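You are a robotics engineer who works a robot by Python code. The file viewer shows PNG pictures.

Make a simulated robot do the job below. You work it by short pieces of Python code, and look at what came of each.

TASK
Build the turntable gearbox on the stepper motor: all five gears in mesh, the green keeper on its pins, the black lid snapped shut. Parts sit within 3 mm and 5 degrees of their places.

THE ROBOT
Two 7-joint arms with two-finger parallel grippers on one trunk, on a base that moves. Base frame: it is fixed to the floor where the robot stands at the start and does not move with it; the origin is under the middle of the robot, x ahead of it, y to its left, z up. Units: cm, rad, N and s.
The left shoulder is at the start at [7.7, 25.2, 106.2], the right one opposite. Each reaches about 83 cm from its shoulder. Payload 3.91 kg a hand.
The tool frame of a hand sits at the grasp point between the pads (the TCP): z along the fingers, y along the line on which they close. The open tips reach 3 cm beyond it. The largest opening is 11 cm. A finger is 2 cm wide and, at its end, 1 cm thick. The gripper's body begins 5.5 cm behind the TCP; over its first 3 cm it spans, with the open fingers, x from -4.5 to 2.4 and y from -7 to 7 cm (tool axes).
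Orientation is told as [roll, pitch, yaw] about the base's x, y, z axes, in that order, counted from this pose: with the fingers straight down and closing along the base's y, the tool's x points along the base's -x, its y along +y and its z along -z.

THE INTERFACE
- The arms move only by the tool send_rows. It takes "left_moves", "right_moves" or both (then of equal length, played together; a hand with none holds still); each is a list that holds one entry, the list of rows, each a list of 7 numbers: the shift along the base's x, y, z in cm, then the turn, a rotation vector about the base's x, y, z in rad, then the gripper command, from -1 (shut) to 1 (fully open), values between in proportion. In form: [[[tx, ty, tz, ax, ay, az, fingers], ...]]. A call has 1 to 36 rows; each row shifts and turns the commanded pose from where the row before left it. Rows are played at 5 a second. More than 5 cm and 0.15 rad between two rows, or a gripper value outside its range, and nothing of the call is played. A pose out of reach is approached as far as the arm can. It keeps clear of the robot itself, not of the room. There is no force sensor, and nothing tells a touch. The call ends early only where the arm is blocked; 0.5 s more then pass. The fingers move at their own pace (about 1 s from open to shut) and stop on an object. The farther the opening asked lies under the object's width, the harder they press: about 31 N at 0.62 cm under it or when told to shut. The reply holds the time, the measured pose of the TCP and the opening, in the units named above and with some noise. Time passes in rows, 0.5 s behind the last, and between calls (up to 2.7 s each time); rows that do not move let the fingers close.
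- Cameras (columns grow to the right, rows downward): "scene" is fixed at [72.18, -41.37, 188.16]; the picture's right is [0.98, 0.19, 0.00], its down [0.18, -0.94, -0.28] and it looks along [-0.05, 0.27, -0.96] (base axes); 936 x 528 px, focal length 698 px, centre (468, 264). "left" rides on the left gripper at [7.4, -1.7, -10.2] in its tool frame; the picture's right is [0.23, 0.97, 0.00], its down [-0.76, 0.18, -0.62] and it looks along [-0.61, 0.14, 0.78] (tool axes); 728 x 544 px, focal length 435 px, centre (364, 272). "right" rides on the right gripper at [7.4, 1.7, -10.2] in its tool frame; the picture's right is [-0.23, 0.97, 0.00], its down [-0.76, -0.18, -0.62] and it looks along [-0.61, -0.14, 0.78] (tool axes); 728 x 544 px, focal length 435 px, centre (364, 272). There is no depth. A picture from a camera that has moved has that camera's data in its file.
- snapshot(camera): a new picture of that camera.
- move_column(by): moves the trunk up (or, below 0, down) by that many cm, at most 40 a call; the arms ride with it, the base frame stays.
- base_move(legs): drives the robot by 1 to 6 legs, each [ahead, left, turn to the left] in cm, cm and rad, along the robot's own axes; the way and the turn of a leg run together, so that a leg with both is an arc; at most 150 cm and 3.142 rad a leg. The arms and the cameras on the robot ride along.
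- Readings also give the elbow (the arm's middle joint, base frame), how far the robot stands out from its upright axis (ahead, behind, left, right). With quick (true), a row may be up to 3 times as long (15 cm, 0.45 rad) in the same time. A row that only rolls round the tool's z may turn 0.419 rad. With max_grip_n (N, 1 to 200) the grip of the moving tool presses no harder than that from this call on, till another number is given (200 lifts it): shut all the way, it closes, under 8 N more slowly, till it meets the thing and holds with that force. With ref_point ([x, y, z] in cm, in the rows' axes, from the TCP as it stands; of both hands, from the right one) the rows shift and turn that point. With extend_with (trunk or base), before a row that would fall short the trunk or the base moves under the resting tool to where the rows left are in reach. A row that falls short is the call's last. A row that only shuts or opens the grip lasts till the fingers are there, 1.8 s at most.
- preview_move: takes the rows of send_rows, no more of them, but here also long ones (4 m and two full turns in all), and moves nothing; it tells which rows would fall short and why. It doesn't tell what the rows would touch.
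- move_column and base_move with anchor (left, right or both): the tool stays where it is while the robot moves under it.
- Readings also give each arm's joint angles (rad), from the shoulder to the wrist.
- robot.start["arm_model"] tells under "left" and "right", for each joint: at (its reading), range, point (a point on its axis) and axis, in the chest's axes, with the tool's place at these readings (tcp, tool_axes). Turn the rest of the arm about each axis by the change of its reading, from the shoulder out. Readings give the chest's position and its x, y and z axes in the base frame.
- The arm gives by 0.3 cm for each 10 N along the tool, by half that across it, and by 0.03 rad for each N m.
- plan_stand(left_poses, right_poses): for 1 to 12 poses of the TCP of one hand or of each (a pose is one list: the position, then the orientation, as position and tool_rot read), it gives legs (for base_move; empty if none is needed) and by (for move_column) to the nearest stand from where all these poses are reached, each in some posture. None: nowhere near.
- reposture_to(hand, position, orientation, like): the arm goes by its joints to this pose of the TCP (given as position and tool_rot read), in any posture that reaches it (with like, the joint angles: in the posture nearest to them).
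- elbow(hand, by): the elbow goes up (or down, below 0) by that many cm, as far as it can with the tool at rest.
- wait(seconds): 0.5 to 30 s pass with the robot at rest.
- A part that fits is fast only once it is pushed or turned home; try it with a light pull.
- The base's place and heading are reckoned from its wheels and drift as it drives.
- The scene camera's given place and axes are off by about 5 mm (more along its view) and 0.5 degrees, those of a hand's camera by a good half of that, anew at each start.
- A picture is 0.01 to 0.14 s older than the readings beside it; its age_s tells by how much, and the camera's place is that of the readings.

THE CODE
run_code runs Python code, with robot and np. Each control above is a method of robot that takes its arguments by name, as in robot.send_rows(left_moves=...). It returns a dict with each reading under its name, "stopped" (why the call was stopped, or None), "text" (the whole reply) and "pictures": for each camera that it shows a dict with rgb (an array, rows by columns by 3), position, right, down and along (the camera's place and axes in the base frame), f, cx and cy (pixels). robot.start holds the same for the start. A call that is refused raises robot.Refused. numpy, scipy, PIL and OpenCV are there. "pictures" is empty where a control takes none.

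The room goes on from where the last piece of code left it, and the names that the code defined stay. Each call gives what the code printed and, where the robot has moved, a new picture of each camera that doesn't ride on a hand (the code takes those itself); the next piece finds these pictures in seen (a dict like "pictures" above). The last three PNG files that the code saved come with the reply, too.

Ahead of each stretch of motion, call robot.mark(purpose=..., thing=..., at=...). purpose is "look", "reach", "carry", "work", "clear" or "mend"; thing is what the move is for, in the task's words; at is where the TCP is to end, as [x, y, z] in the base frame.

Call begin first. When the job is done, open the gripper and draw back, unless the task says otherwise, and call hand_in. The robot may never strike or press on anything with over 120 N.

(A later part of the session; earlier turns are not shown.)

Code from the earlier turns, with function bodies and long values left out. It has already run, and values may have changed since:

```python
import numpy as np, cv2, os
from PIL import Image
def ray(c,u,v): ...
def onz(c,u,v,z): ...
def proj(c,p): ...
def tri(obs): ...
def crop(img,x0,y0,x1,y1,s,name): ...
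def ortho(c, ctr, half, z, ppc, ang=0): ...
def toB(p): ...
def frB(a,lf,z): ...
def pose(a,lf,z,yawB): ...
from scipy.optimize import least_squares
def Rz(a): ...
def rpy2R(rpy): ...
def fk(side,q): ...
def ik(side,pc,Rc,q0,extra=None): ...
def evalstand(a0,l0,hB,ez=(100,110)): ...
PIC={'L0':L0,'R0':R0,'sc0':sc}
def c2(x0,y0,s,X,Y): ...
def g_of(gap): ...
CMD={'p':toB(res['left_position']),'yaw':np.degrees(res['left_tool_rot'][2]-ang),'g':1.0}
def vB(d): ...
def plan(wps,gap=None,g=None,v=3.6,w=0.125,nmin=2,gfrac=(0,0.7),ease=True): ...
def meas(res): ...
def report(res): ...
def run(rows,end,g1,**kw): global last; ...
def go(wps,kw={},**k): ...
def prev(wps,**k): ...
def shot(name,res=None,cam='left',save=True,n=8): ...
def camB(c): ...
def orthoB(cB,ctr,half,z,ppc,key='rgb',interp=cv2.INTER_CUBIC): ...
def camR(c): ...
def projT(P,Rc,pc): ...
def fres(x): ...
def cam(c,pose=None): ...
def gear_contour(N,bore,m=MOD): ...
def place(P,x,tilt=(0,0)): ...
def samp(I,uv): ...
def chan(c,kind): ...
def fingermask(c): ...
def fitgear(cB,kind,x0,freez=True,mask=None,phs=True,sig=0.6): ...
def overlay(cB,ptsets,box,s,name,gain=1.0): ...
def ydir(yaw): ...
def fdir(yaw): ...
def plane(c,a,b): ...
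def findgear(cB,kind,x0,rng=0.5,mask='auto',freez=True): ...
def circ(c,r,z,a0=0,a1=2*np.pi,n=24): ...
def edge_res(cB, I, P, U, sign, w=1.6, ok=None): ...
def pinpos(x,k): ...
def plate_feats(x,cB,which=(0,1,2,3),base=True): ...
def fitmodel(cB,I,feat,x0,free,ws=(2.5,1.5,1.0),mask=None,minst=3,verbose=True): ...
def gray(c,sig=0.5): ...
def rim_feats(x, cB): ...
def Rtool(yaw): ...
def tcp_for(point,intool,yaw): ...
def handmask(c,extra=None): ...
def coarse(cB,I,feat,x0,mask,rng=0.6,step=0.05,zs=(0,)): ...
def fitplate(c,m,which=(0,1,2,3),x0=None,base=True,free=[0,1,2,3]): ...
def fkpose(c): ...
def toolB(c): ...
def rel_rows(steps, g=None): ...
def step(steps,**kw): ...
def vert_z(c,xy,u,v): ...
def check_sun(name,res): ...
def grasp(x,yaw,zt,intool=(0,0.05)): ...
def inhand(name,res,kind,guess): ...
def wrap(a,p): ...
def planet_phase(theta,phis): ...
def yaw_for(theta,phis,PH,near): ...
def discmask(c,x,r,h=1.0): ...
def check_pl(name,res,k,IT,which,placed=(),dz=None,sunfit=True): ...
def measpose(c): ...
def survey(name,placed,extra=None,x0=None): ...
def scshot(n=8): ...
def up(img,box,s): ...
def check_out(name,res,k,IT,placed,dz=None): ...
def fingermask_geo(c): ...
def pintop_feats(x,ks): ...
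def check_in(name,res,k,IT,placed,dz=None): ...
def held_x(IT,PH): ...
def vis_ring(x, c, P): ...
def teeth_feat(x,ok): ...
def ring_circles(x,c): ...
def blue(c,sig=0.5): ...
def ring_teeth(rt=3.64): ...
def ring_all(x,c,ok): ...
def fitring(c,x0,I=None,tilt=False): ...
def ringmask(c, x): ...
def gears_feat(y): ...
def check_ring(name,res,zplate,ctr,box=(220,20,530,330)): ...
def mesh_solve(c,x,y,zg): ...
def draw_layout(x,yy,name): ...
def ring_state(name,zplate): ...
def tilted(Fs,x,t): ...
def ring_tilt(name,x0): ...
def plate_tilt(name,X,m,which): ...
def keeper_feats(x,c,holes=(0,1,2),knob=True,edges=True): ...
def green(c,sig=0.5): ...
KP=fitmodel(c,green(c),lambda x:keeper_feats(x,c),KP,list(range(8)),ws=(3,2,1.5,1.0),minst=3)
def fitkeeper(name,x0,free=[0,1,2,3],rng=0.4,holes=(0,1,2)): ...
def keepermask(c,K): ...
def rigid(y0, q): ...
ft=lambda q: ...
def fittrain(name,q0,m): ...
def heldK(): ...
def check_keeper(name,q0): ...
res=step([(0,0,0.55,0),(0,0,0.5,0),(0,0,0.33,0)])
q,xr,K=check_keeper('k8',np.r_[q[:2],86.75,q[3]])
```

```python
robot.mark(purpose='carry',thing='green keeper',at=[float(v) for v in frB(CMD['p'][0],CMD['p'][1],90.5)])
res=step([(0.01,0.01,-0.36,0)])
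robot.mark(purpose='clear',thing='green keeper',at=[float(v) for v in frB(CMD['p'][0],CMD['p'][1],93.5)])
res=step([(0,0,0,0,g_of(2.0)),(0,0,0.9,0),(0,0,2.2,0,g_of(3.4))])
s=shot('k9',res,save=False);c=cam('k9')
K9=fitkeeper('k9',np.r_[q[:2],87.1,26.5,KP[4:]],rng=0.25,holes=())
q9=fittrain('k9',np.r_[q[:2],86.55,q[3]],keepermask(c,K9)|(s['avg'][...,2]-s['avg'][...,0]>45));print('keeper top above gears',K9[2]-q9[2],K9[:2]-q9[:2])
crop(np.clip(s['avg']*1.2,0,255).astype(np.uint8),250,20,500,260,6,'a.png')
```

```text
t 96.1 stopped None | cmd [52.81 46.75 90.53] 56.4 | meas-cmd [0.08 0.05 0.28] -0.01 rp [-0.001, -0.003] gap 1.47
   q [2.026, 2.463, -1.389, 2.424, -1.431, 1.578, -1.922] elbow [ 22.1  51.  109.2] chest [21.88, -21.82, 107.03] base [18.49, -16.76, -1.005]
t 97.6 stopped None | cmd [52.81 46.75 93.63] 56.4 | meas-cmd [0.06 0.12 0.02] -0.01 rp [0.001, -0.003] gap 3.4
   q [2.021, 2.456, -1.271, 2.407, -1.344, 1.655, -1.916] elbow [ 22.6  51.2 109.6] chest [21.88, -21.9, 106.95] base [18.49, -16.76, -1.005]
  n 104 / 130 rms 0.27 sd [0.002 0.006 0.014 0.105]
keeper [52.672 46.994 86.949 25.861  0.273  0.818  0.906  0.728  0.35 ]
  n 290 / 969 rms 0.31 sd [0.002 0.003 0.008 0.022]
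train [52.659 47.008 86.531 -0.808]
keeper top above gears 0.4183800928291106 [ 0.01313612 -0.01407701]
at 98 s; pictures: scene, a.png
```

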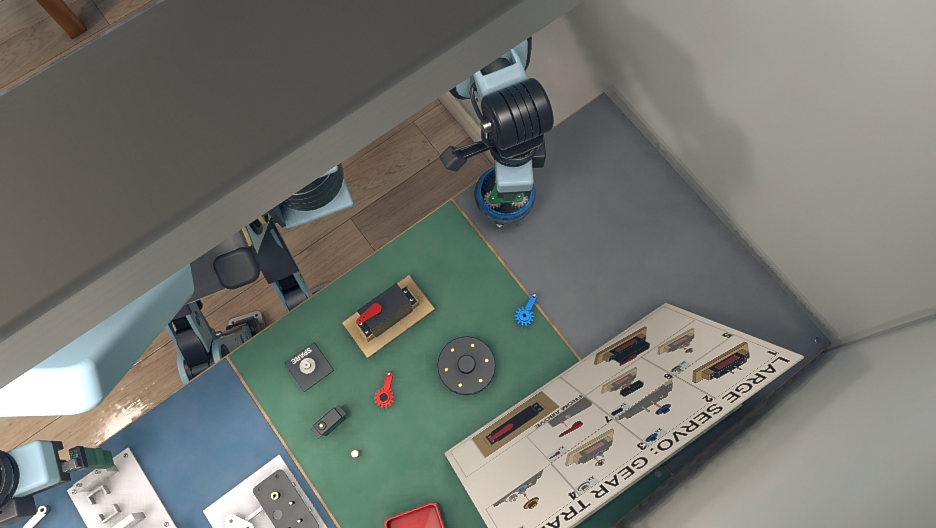

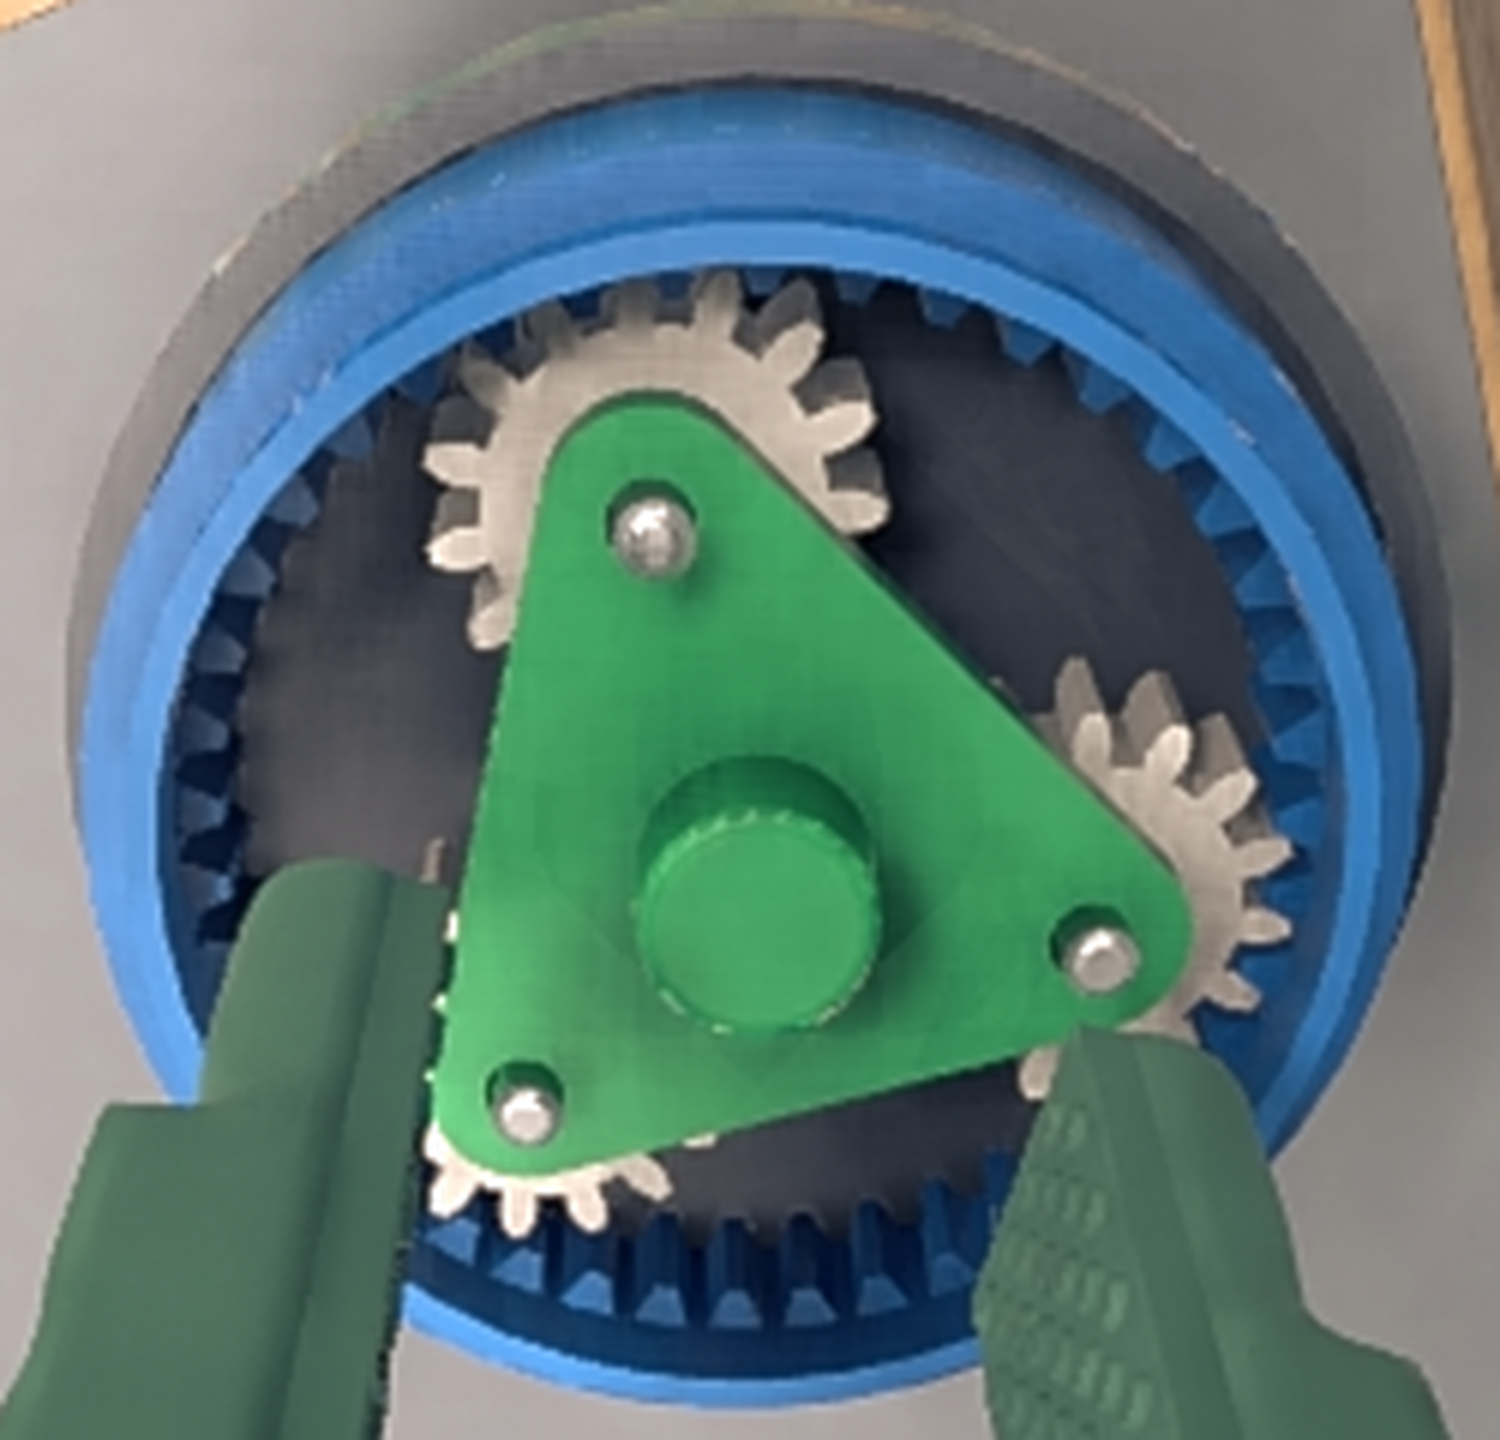

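```python
robot.mark(purpose='reach',thing='black lid',at=[float(v) for v in frB(69.85,26.3,84.3)])
wps=[(57.5,43.5,94.5,56),(67.5,30.5,92.5,56),(69.8,26.4,88.8,56)]
prev(wps+[(69.8,26.4,84,56)],gap=5)
res=go(wps,gap=5)
s=shot('d1',res);c=cam('d1')
crop(np.clip(s['avg']*1.8,0,255).astype(np.uint8),240,20,510,270,5,'a.png')
crop(np.clip(PIC['u1']['avg']*2,0,255).astype(np.uint8),520,230,728,390,6,'b.png')
```

```text
11 every row is in reach
t 100.2 stopped None | cmd [69.8 26.4 88.8] 56.0 | meas-cmd [-0.01  0.    0.02] 0.23 rp [0.001, 0.001] gap 4.99
   q [1.763, 1.471, -1.108, 2.327, -1.536, 1.663, -1.049] elbow [ 53.5  52.5 105.4] chest [21.85, -21.83, 106.87] base [18.49, -16.76, -1.005]
at 100 s; pictures: scene, d1.png, a.png, b.png
```

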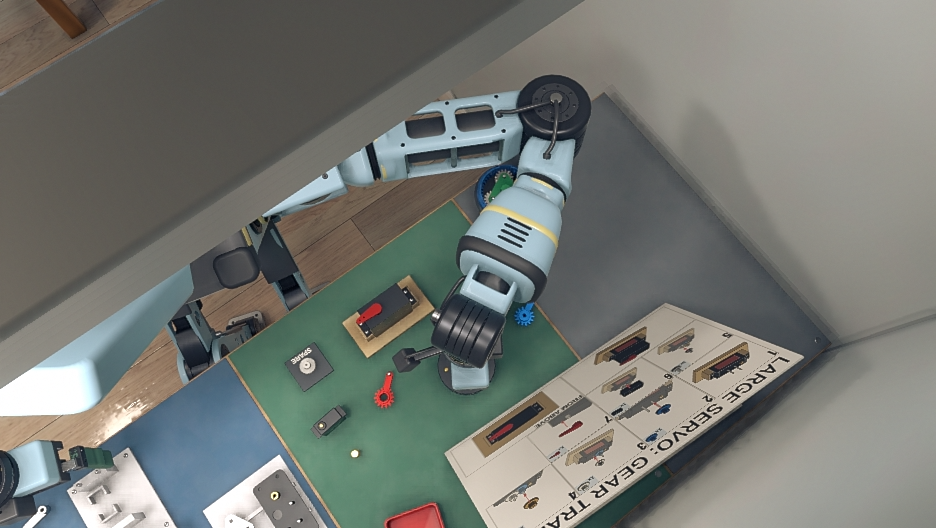

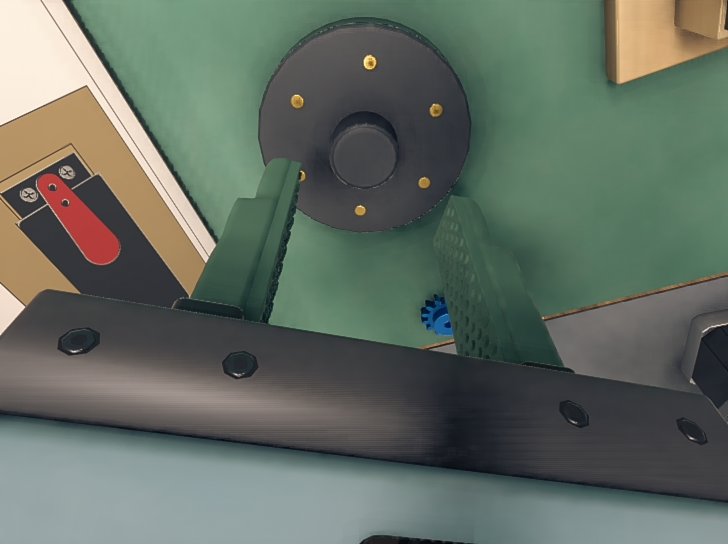

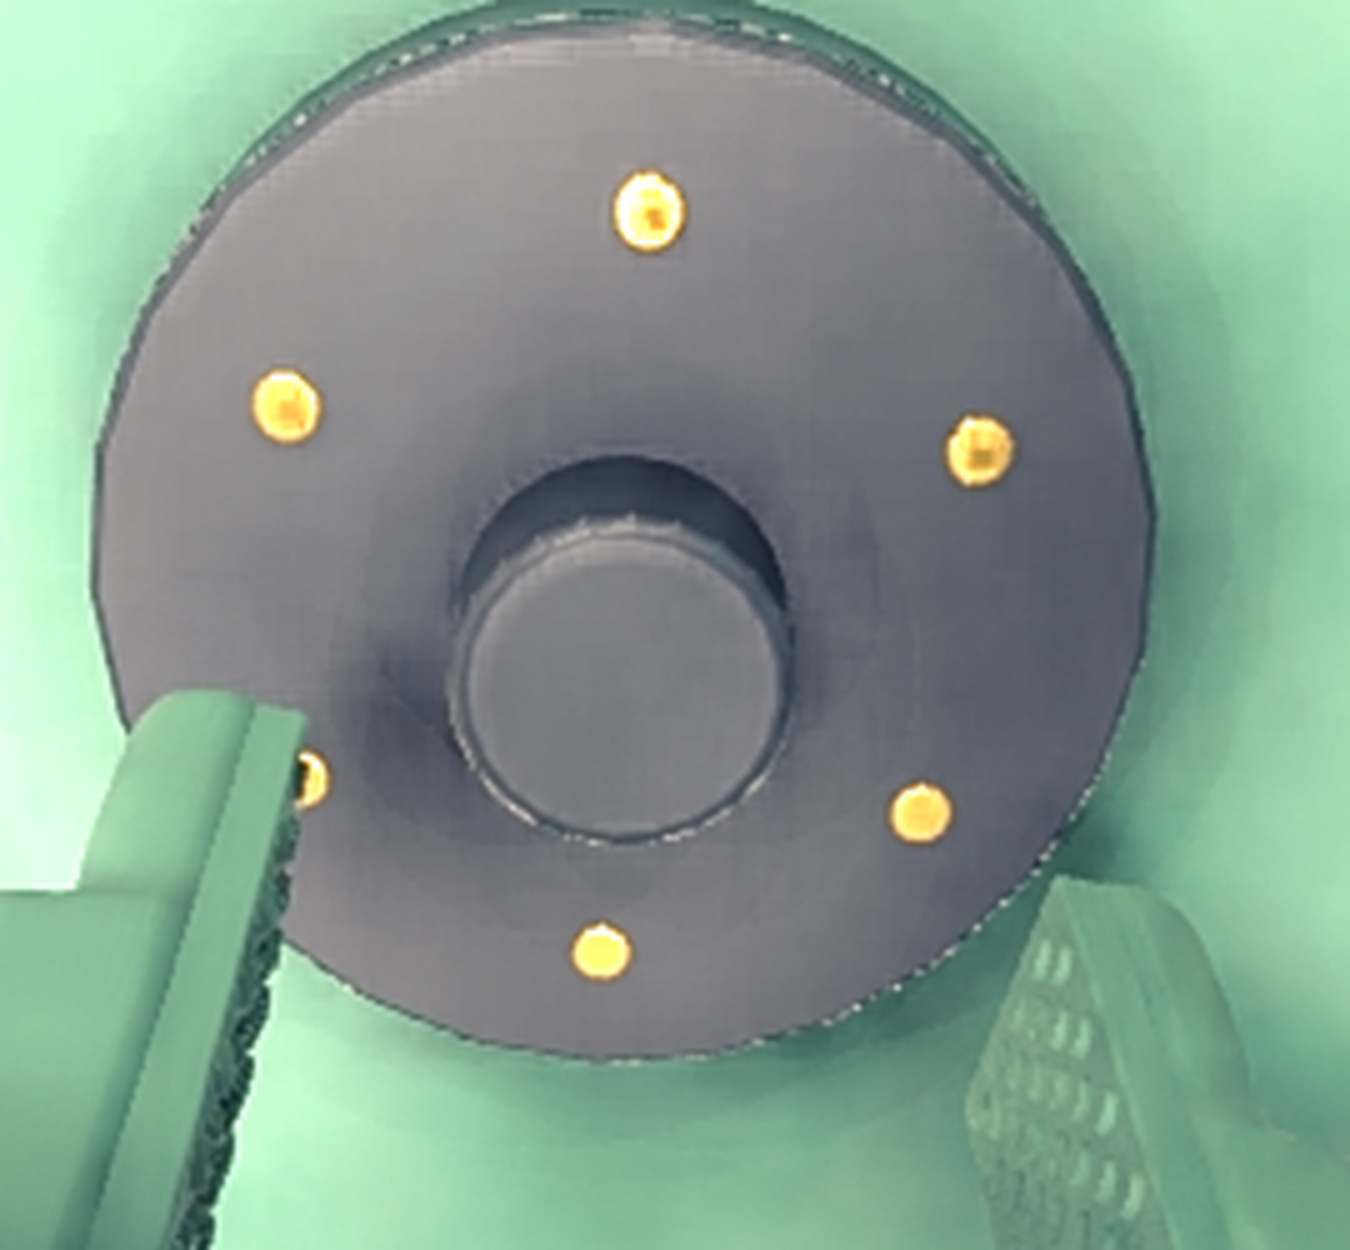

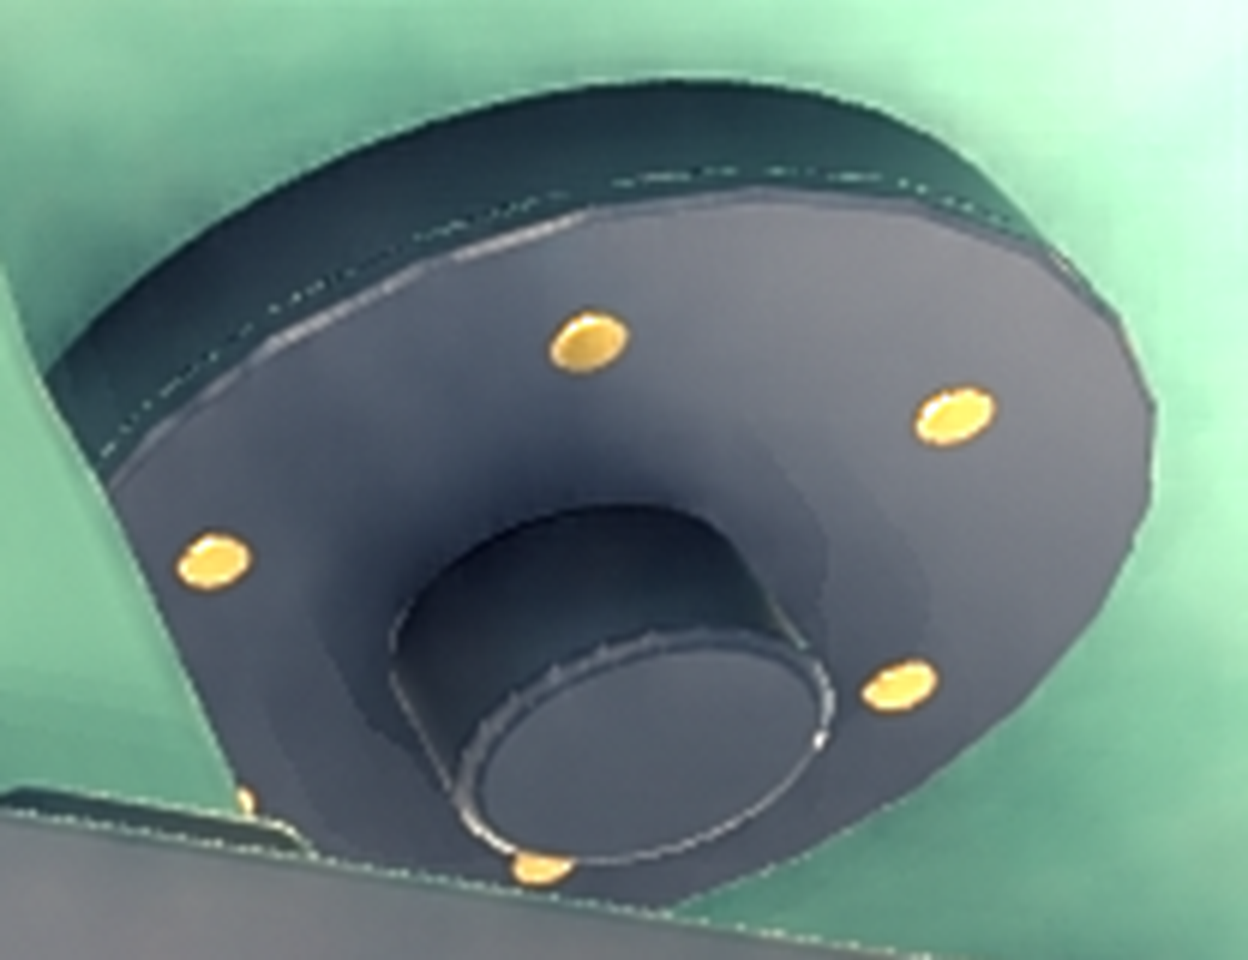

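```python
print(CMD)
from PIL import Image
Image.fromarray(np.clip(PIC['d1']['avg'],0,255).astype(np.uint8)).resize((1456,1088),Image.LANCZOS).save('d1_full.png')
```

```text
{'p': array([69.8, 26.4, 88.8]), 'yaw': 56.0, 'g': -0.09090909090909094}
at 100 s; pictures: d1_full.png
```

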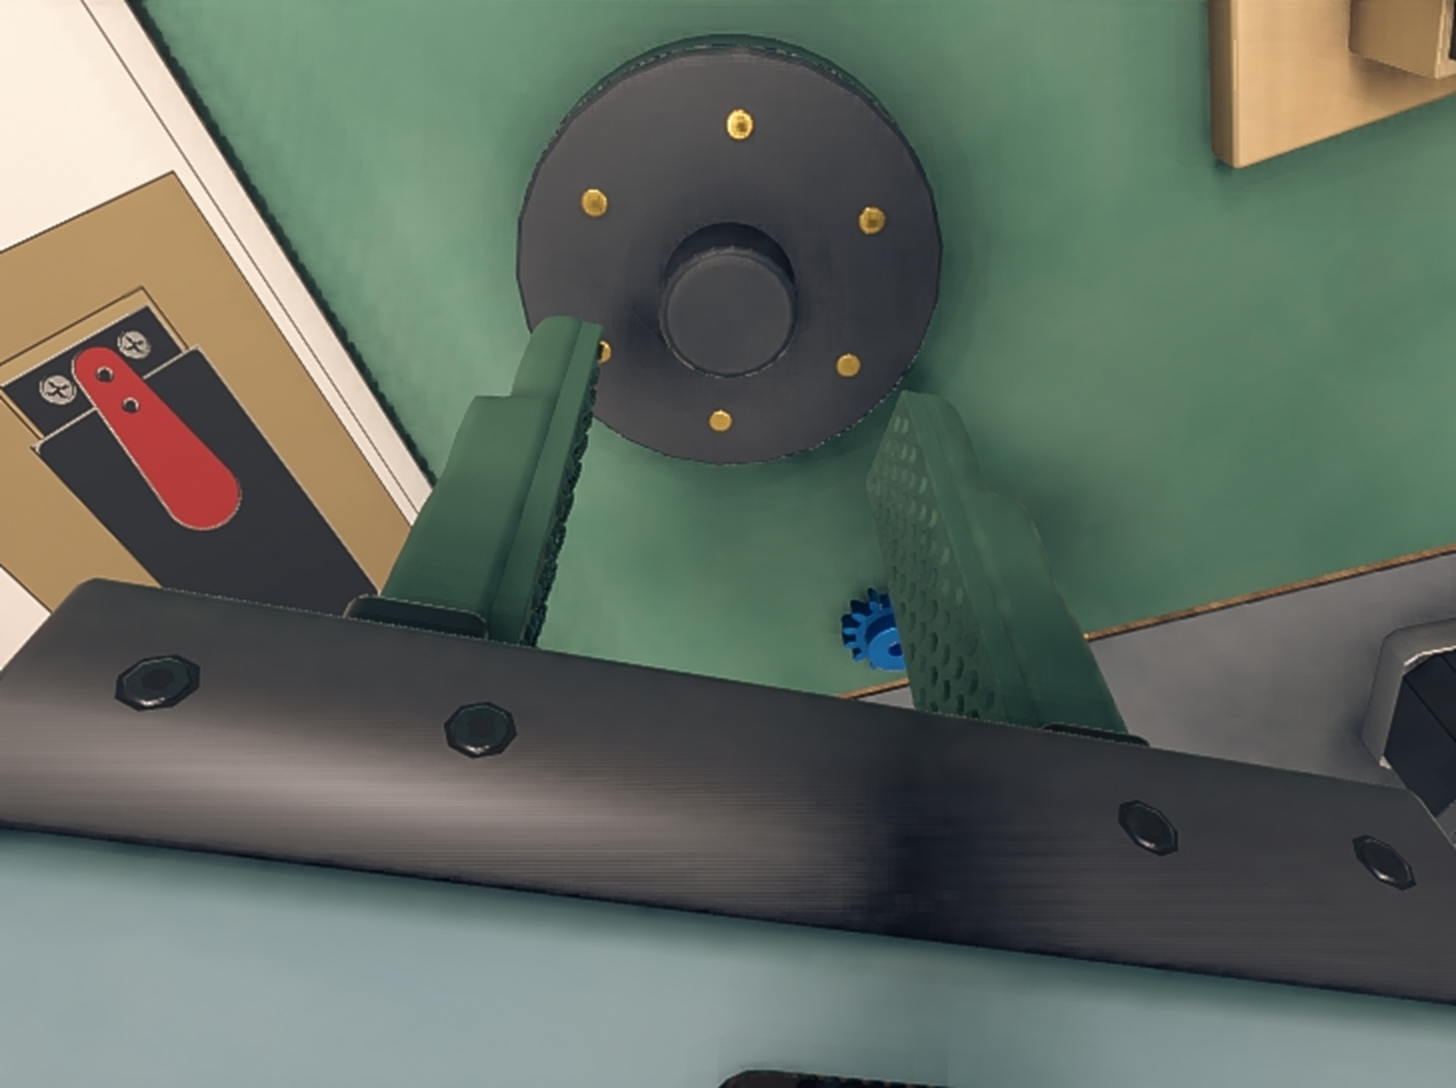

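```python
from scipy import ndimage as ndi
def dots(name,box=None,thr=50):
    A=PIC[name]['avg'];Y=(A[...,0]-A[...,2]);m=Y>thr
    if box is not None:
        mm=np.zeros_like(m);mm[box[1]:box[3],box[0]:box[2]]=1;m&=mm
    L,n=ndi.label(m);out=[]
    for i in range(1,n+1):
        k=L==i
        if 15<k.sum()<700:
            k2=ndi.binary_dilation(k,iterations=2);w=np.clip((Y+8)/ (np.percentile(Y[k],50)+8),0,1)*k2;w[w<0.15]=0
            vv,uu=np.mgrid[:544,:728];out.append(((uu*w).sum()/w.sum()+0.5,(vv*w).sum()/w.sum()+0.5,w.sum()))
    return np.array(out)
D1=dots('d1',(255,15,475,235));print(D1.round(2))
U1=dots('u1',(525,235,700,400));print(U1.round(2))
print(list(PIC.keys()))
```

```text
[[369.91  62.32 167.58]
 [297.15 101.25 151.22]
 [435.64 110.06 139.46]
 [302.84 175.93  49.61]
 [424.05 182.61 103.99]
 [360.29 210.46  94.63]]
[[618.2  286.77  82.72]
 [679.08 299.3   86.59]
 [555.57 323.66  73.62]
 [670.08 344.45  66.58]
 [609.95 374.78  36.98]]
['L0', 'R0', 'sc0', 'm1', 'm2', 'r2', 's1', 's2', 's3', 's4', 's5', 's6', 's7', 's8', 's9', 's10', 's11', 's12', 's13', 's14', 's15', 'p1', 'p2', 'p3', 'p4', 'p5', 'p6', 'q1', 'q2', 'q3', 'q4', 'q5', 'q6', 'q7', 'u1', 'u2', 'u3', 'u4', 'u5', 'u6', 'r3', 'g1', 'g2', 'g3', 'g4', 'g5', 'g6', 'g7', 'g8', 'g9', 'g10', 'g11', 'k1', 'k2', 'k3', 'k4', 'k5', 'k6', 'k7', 'k8', 'k9', 'd1']
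at 100 s; pictures: none, as the robot has not moved
```

```python
cd=cam('d1');cu=cam('u1')
Pd=np.array([onz(cd,u,v,81.0) for u,v,_ in D1]);Pu=np.array([onz(cu,u,v,81.0) for u,v,_ in U1])
print(Pd.round(2));print(Pu.round(2))
for j,pu in enumerate(Pu):
    i=np.argmin(np.linalg.norm(Pd-pu,axis=1))
    p,e=tri([(cd,*D1[i,:2]),(cu,*U1[j,:2])]);print(i,j,p.round(3),np.round(e,3))
print(cd['position'],cu['position'])
# fit hexagon of dots with r and z from d1 alone (z fixed)
for z in (80.8,81.0,81.2):
    P=np.array([onz(cd,u,v,z) for u,v,_ in D1[[0,1,2,4,5]]])
    s=least_squares(lambda x:np.linalg.norm(P[:,:2]-x[:2],axis=1)-x[2],[69.8,26.3,3.1]);print(z,s.x.round(3),s.fun.round(3))
im=np.clip((PIC['d1']['avg'][5:245,245:485]/255)**0.6*255*1.3,0,255).astype(np.uint8)
Image.fromarray(im).resize((1200,1200),Image.BICUBIC).save('lid_c.png')
```

```text
[[68.6  23.12 81.  ]
 [71.86 23.43 81.  ]
 [66.72 25.77 81.  ]
 [73.09 26.48 81.  ]
 [68.07 28.74 81.  ]
 [71.31 29.06 81.  ]]
[[68.59 23.64 81.  ]
 [66.69 26.31 81.  ]
 [71.9  24.02 81.  ]
 [68.04 29.34 81.  ]
 [71.4  29.76 81.  ]]
0 0 [68.582 23.008 81.556] [0.023 0.023]
2 1 [66.756 25.568 81.566] [0.015 0.015]
1 2 [71.74  23.298 81.609] [0.038 0.038]
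4 3 [68.061 28.425 81.604] [0.016 0.016]
5 4 [71.226 28.715 81.666] [0.061 0.061]
[67.2572746  19.25788881 99.04223863] [68.88318396  5.94564368 96.54223863]
80.8 [69.999 26.165  3.298] [ 0.005 -0.004 -0.002 -0.002  0.003]
81.0 [69.968 26.09   3.262] [ 0.005 -0.004 -0.002 -0.002  0.003]
81.2 [69.938 26.014  3.225] [ 0.004 -0.004 -0.002 -0.002  0.003]
at 100 s; pictures: lid_c.png
```

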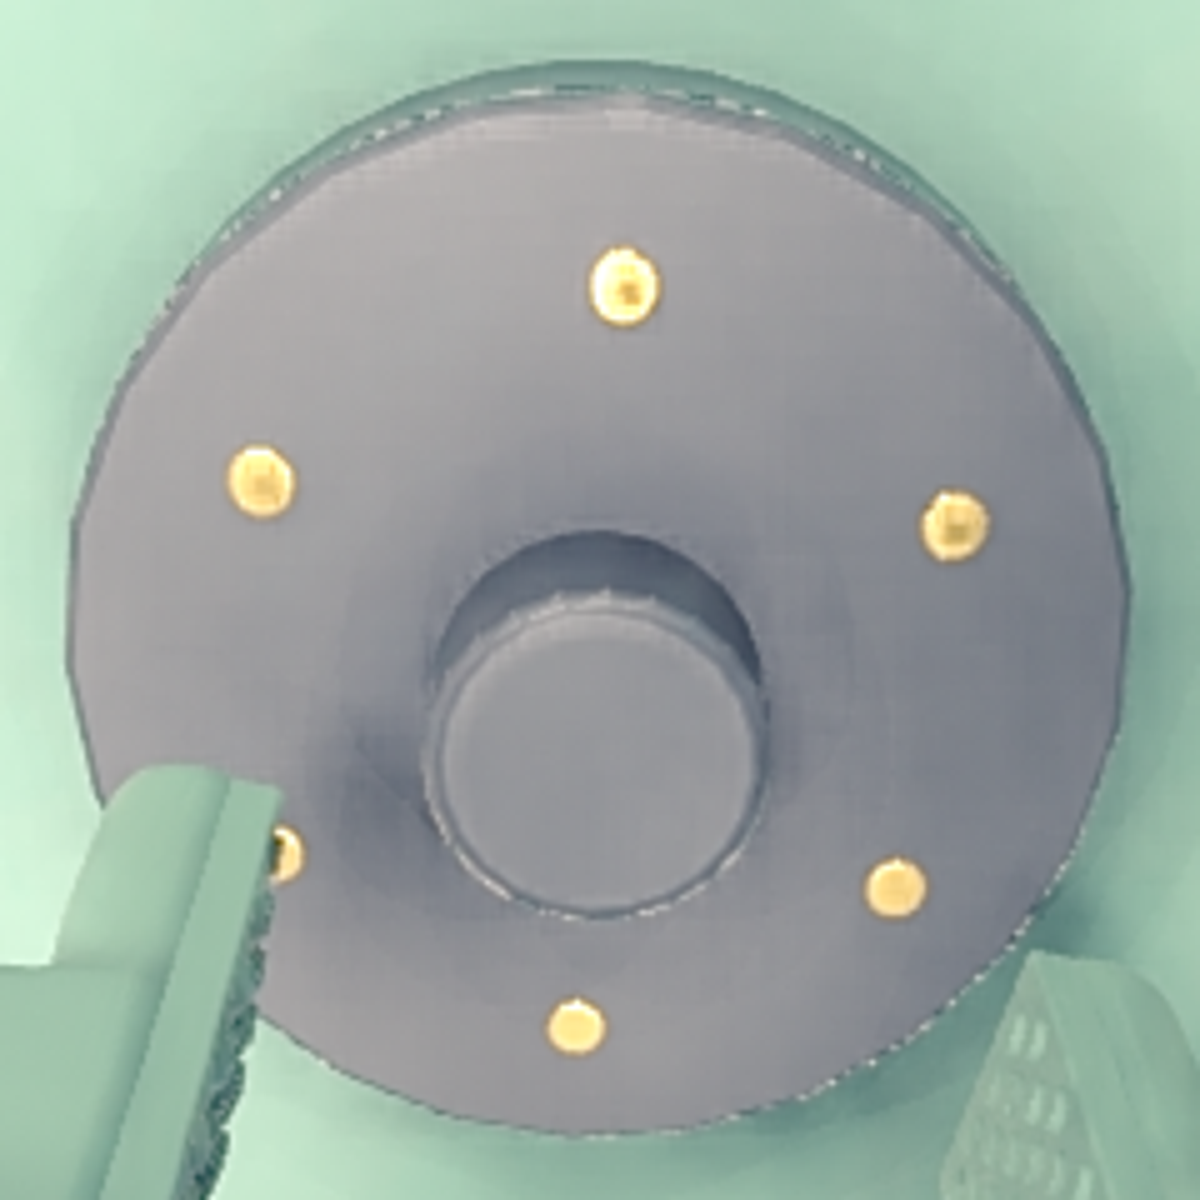

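```python
def lid_feats(x,c):
    # x: a,l,ztop,R,zfoot,Rfoot,rknob,hknob,phase
    v=c['position'][:2]-x[:2];a=np.arctan2(v[1],v[0])
    return [circ(x[:2],x[3],x[2],a+1.4,a+2*np.pi-1.4,60)+(0,),
            circ(x[:2],x[5],x[4],a-0.7,a+0.7,24)+(0,),
            circ(x[:2],x[6],x[2],a-1.1,a+1.1,20)+(0,),
            circ(x[:2],x[6],x[2]+x[7],a+1.5,a+2*np.pi-1.5,24)+(0,),
            circ(x[:2],x[3],x[2],a-1.0,a+1.0,30)+(0,)]
z=81.55
P=np.array([onz(cd,u,v,z) for u,v,_ in D1[[0,1,2,4,5]]])
s=least_squares(lambda x:np.linalg.norm(P[:,:2]-x[:2],axis=1)-x[2],[69.8,26.3,3.1]);print(s.x)
x0=np.array([69.89,25.9,81.5,4.57,79.6,4.57,1.4,1.5,0])
overlay(cd,[f[0] for f in lid_feats(x0,cd)],(245,5,485,245),5,'o1.png',1.8)
overlay(cu,[f[0] for f in lid_feats(x0,cu)],(510,230,728,420),5,'o2.png',1.8)
```

```text
[69.88585067 25.88128957  3.16209225]
at 100 s; pictures: o1.png, o2.png
```

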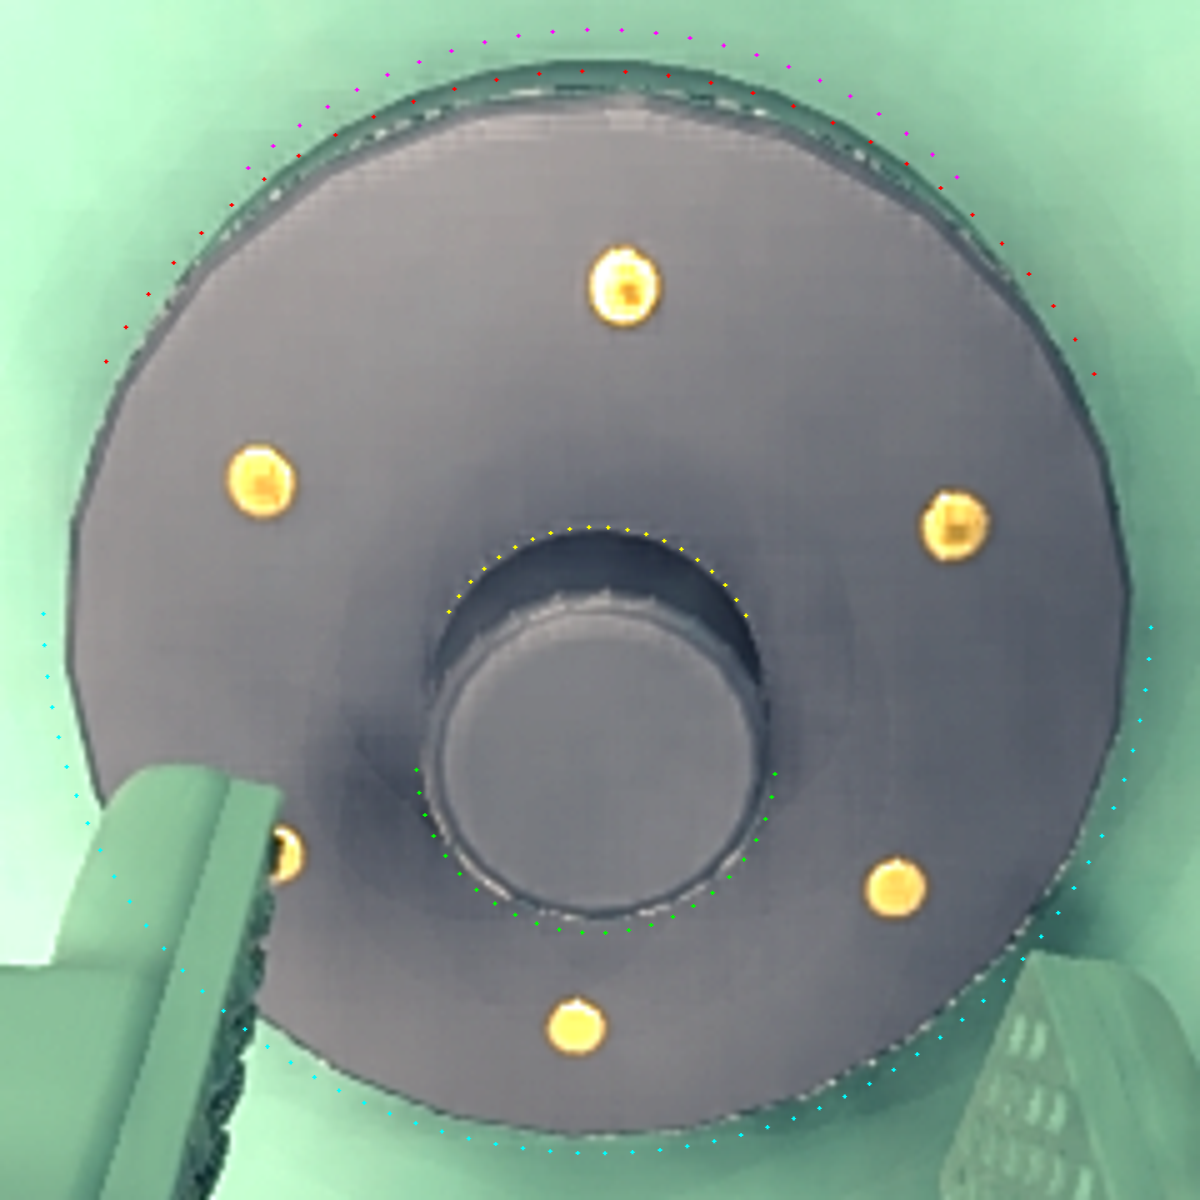

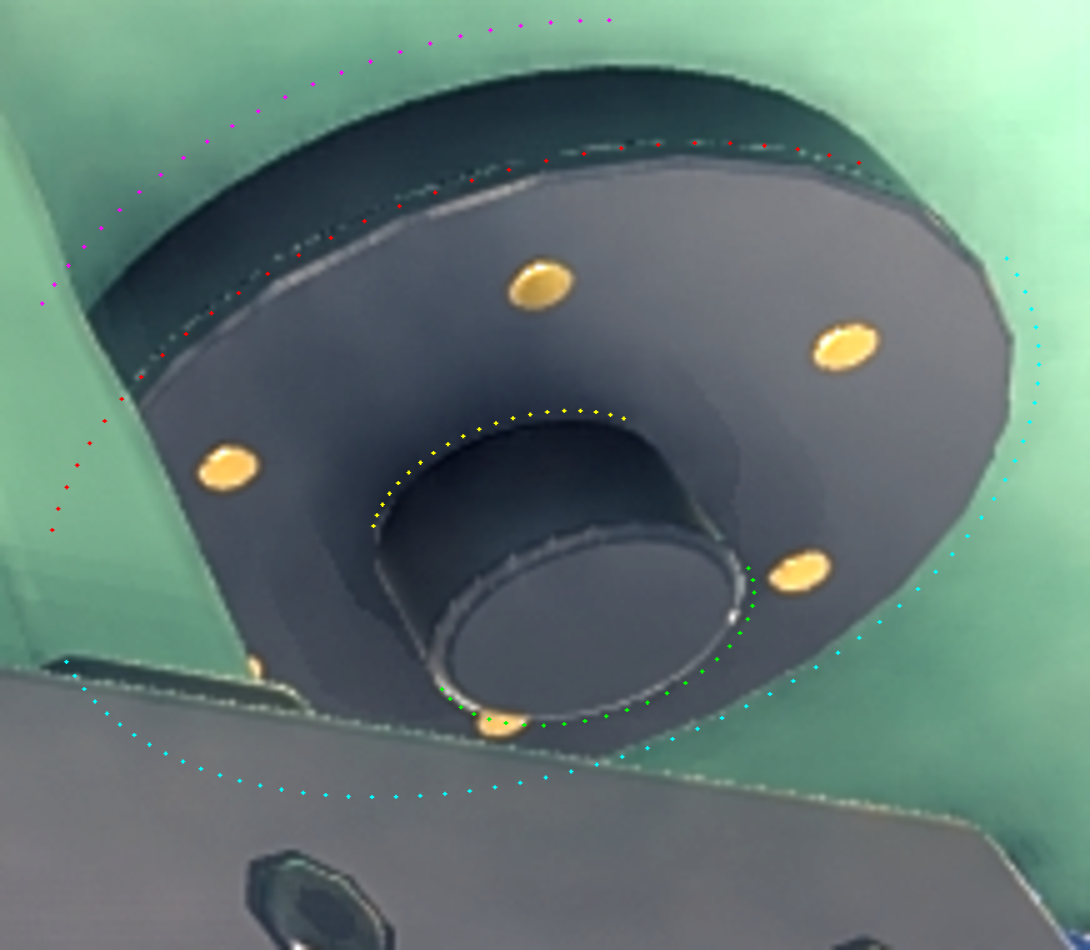

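```python
for n,p in PIC.items():
    if 'cmd' in p:
        r=p.get('res',{})
        c=cam(n);uv=proj(c,np.array([[69.9,26.0,81.2]]))[0];d=(np.array([69.9,26,81.2])-c['position'])@c['along']
        try: cb=camB(p)['position'].round(2)
        except Exception as e: cb=None
        print(n,p['cmd']['p'].round(2),round(p['cmd']['yaw'],1),'cam',c['position'].round(2),'file',cb,'lid px',uv.round(0) if d>0 and -50<uv[0]<780 and -50<uv[1]<400 else '')
```

```text
s1 [79.  61.5 95. ] 72.0 cam [ 78.52  53.93 105.24] file [ 78.32  54.27 105.18] lid px 
s2 [83.05 65.   86.5 ] 79.4 cam [83.55 57.44 96.74] file [83.34 57.54 96.61] lid px 
s3 [85.83 64.18 84.6 ] 68.0 cam [84.82 56.66 94.84] file [84.74 56.89 94.68] lid px 
s4 [85.94 64.13 82.88] 68.0 cam [84.93 56.62 93.12] file [84.72 56.78 93.19] lid px 
s5 [85.79 63.78 82.83] 68.0 cam [84.79 56.27 93.07] file [84.46 56.45 93.21] lid px 
s6 [54.  49.3 95. ] 91.4 cam [ 56.06  42.01 105.24] file [ 55.98  42.07 105.3 ] lid px 
s7 [52.44 46.55 90.62] 89.5 cam [ 54.26  39.19 100.86] file [ 54.17  39.51 100.86] lid px 
s8 [52.57 46.58 89.82] 89.5 cam [ 54.39  39.22 100.06] file [ 54.17  39.49 100.05] lid px 
s9 [52.57 46.57 88.77] 89.5 cam [54.39 39.21 99.01] file [54.31 39.24 99.44] lid px 
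s10 [52.57 46.57 88.42] 89.5 cam [54.39 39.21 98.66] file [54.32 39.22 99.42] lid px 
s11 [52.57 46.57 89.37] 89.5 cam [54.39 39.21 99.61] file [54.38 39.45 99.58] lid px 
s12 [52.57 46.57 89.65] 89.5 cam [54.39 39.21 99.89] file [54.29 39.42 99.84] lid px 
s13 [52.57 46.57 88.3 ] 89.5 cam [54.39 39.21 98.54] file [54.29 39.35 99.41] lid px 
s14 [52.57 46.57 89.47] 89.5 cam [54.39 39.21 99.71] file [54.11 39.42 99.69] lid px 
s15 [52.57 46.57 91.62] 89.5 cam [ 54.39  39.21 101.86] file [ 54.21  39.38 101.97] lid px 
p1 [76.6  65.15 86.3 ] 119.5 cam [81.86 59.69 96.54] file [81.78 59.78 96.41] lid px 
p2 [76.69 65.04 82.8 ] 119.7 cam [81.97 59.59 93.05] file [81.89 59.72 93.17] lid px 
p3 [50.37 48.2  91.46] 156.0 cam [ 57.85  46.93 101.7 ] file [ 57.94  46.98 101.64] lid px 
p4 [50.21 48.04 90.34] 155.7 cam [ 57.68  46.74 100.58] file [ 57.69  46.7  100.58] lid px 
p5 [50.21 48.04 88.79] 155.9 cam [57.69 46.76 99.03] file [57.73 46.77 99.39] lid px 
p6 [50.21 48.04 91.67] 155.9 cam [ 57.69  46.76 101.91] file [ 57.69  46.89 101.73] lid px 
q1 [56.05 66.8  86.3 ] 98.3 cam [58.98 59.81 96.54] file [58.89 60.06 96.34] lid px 
q2 [56.27 66.58 82.86] 97.7 cam [59.12 59.56 93.1 ] file [59.   59.77 93.32] lid px 
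q3 [52.9 49.3 93.6] 94.9 cam [ 55.41  42.15 103.84] file [ 55.23  42.19 103.8 ] lid px 
q4 [52.43 44.57 91.32] 95.0 cam [ 54.95  37.42 101.56] file [ 54.75  37.5  101.52] lid px 
q5 [52.42 44.76 90.32] 95.0 cam [ 54.94  37.61 100.56] file [ 54.78  37.71 100.59] lid px 
q6 [52.44 44.77 89.02] 95.0 cam [54.96 37.62 99.26] file [54.75 37.88 99.43] lid px 
q7 [52.44 44.77 91.72] 95.0 cam [ 54.96  37.62 101.96] file [ 54.74  37.69 101.93] lid px 
u1 [73.7 11.8 86.3] 36.1 cam [68.88  5.95 96.54] file [68.74  6.23 96.42] lid px [612. 329.]
u2 [74.   11.56 82.95] 36.0 cam [69.16  5.72 93.19] file [69.07  6.06 93.25] lid px [655. 384.]
u3 [54.75 48.22 91.49] 35.0 cam [ 49.82  42.46 101.73] file [ 49.85  42.91 101.81] lid px 
u4 [54.87 47.99 90.36] 34.4 cam [ 49.88  42.28 100.6 ] file [ 49.83  42.75 100.53] lid px 
u5 [54.88 47.99 89.04] 34.2 cam [49.87 42.3  99.28] file [49.83 42.68 99.48] lid px 
u6 [54.88 47.99 92.24] 34.2 cam [ 49.87  42.3  102.48] file [ 49.79  42.55 102.5 ] lid px 
r3 [54.88 47.99 92.24] 34.2 cam [ 49.87  42.3  102.48] file [ 46.16 -19.93 112.63] lid px 
g1 [56.47 -7.44 88.  ] -50.0 cam [50.3  -3.02 98.24] file [50.35 -2.7  98.26] lid px 
g2 [56.01 -8.45 83.01] -50.0 cam [49.85 -4.04 93.25] file [50.02 -3.6  93.21] lid px 
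g3 [52.76 46.87 91.01] 27.3 cam [ 47.1   41.83 101.25] file [ 47.03  42.14 101.27] lid px 
g4 [53.01 46.81 90.14] 27.3 cam [ 47.35  41.76 100.38] file [ 47.39  42.18 100.39] lid px 
g5 [52.95 46.83 89.59] 27.3 cam [47.29 41.78 99.83] file [47.21 42.35 99.78] lid px 
g6 [52.97 46.79 88.87] 27.4 cam [47.32 41.73 99.11] file [47.32 42.27 99.51] lid px 
g7 [52.87 46.74 89.45] 27.4 cam [47.22 41.68 99.69] file [47.11 42.1  99.76] lid px 
g8 [52.87 46.74 88.9 ] 27.4 cam [47.22 41.68 99.14] file [47.09 42.05 99.7 ] lid px 
g9 [52.91 46.76 89.44] 27.4 cam [47.26 41.7  99.68] file [47.24 42.09 99.71] lid px 
g10 [52.96 46.76 89.44] 27.4 cam [47.3  41.71 99.68] file [47.16 42.11 99.72] lid px 
g11 [52.96 46.76 92.84] 27.4 cam [ 47.3   41.71 103.08] file [ 47.3   42.1  103.16] lid px 
k1 [68.4 66.4 86.8] 66.9 cam [67.25 58.91 97.04] file [67.16 59.28 97.04] lid px 
k2 [68.56 66.33 83.31] 66.7 cam [67.38 58.84 93.55] file [67.24 59.07 93.63] lid px 
k3 [53.88 48.45 94.38] 56.7 cam [ 51.43  41.28 104.62] file [ 51.25  41.59 104.85] lid px 
k4 [52.78 46.71 91.68] 56.1 cam [ 50.25  39.57 101.92] file [ 50.11  39.94 102.01] lid px 
k5 [52.79 46.73 90.76] 56.4 cam [ 50.29  39.57 101.  ] file [ 50.29  39.83 101.04] lid px 
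k6 [52.8  46.74 89.96] 56.4 cam [ 50.3   39.58 100.2 ] file [ 50.09  39.88 100.91] lid px 
k7 [52.8  46.74 89.51] 56.4 cam [50.3  39.58 99.75] file [ 50.09  39.73 100.87] lid px 
k8 [52.8  46.74 90.89] 56.4 cam [ 50.3   39.58 101.13] file [ 50.08  39.96 101.15] lid px 
k9 [52.81 46.75 93.63] 56.4 cam [ 50.31  39.59 103.87] file [ 50.06  39.84 103.94] lid px 
d1 [69.8 26.4 88.8] 56.0 cam [67.26 19.26 99.04] file [67.18 19.65 99.13] lid px [365. 144.]
at 100 s; pictures: none, as the robot has not moved
```

```python
def dotfit(c,D,z):
    P=np.array([onz(c,u,v,z) for u,v,_ in D])
    s=least_squares(lambda x:np.linalg.norm(P[:,:2]-x[:2],axis=1)-x[2],[69.8,26.3,3.1]);return s.x,s.fun
def polyg(c,r,z,ph,N,a0,a1,n):
    a=np.linspace(a0,a1,n,endpoint=False)+(a1-a0)/n/2
    k=np.floor((a-ph)/(2*np.pi/N));am=ph+(k+0.5)*2*np.pi/N;rr=r*np.cos(np.pi/N)/np.cos(a-am)
    return np.r_[c[:2],z]+rr[:,None]*np.c_[np.cos(a),np.sin(a),0*a],np.c_[np.cos(am),np.sin(am),0*a]
def gm(c): 
    A=c['avg'];return A[...,1]
for nm,c,D,box in (('d1',cd,D1[[0,1,2,4,5]],(245,5,485,245)),('u1',cu,U1[:4],(510,230,728,420))):
    for zt in (80.9,81.0,81.1):
        x,f=dotfit(c,D,zt+0.05);print(nm,zt,x.round(3),f.round(3))
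    x,f=dotfit(c,D,81.05)
    x0=np.array([x[0],x[1],81.0,4.53,79.55,4.57,1.4,1.5,0])
    overlay(c,[f[0] for f in lid_feats(x0,c)],box,5,'o_%s.png'%nm,1.8)
Image.fromarray(PIC['u2']['rgb']).resize((1456,1088),Image.LANCZOS).save('u2f.png')
```

```text
d1 80.9 [69.976 26.108  3.271] [ 0.005 -0.004 -0.002 -0.002  0.003]
d1 81.0 [69.961 26.071  3.252] [ 0.005 -0.004 -0.002 -0.002  0.003]
d1 81.1 [69.946 26.033  3.234] [ 0.005 -0.004 -0.002 -0.002  0.003]
u1 80.9 [69.948 26.719  3.294] [ 0.013 -0.013 -0.006  0.007]
u1 81.0 [69.941 26.586  3.273] [ 0.013 -0.013 -0.006  0.006]
u1 81.1 [69.934 26.453  3.252] [ 0.013 -0.013 -0.006  0.006]
at 100 s; pictures: o_d1.png, o_u1.png, u2f.png
```

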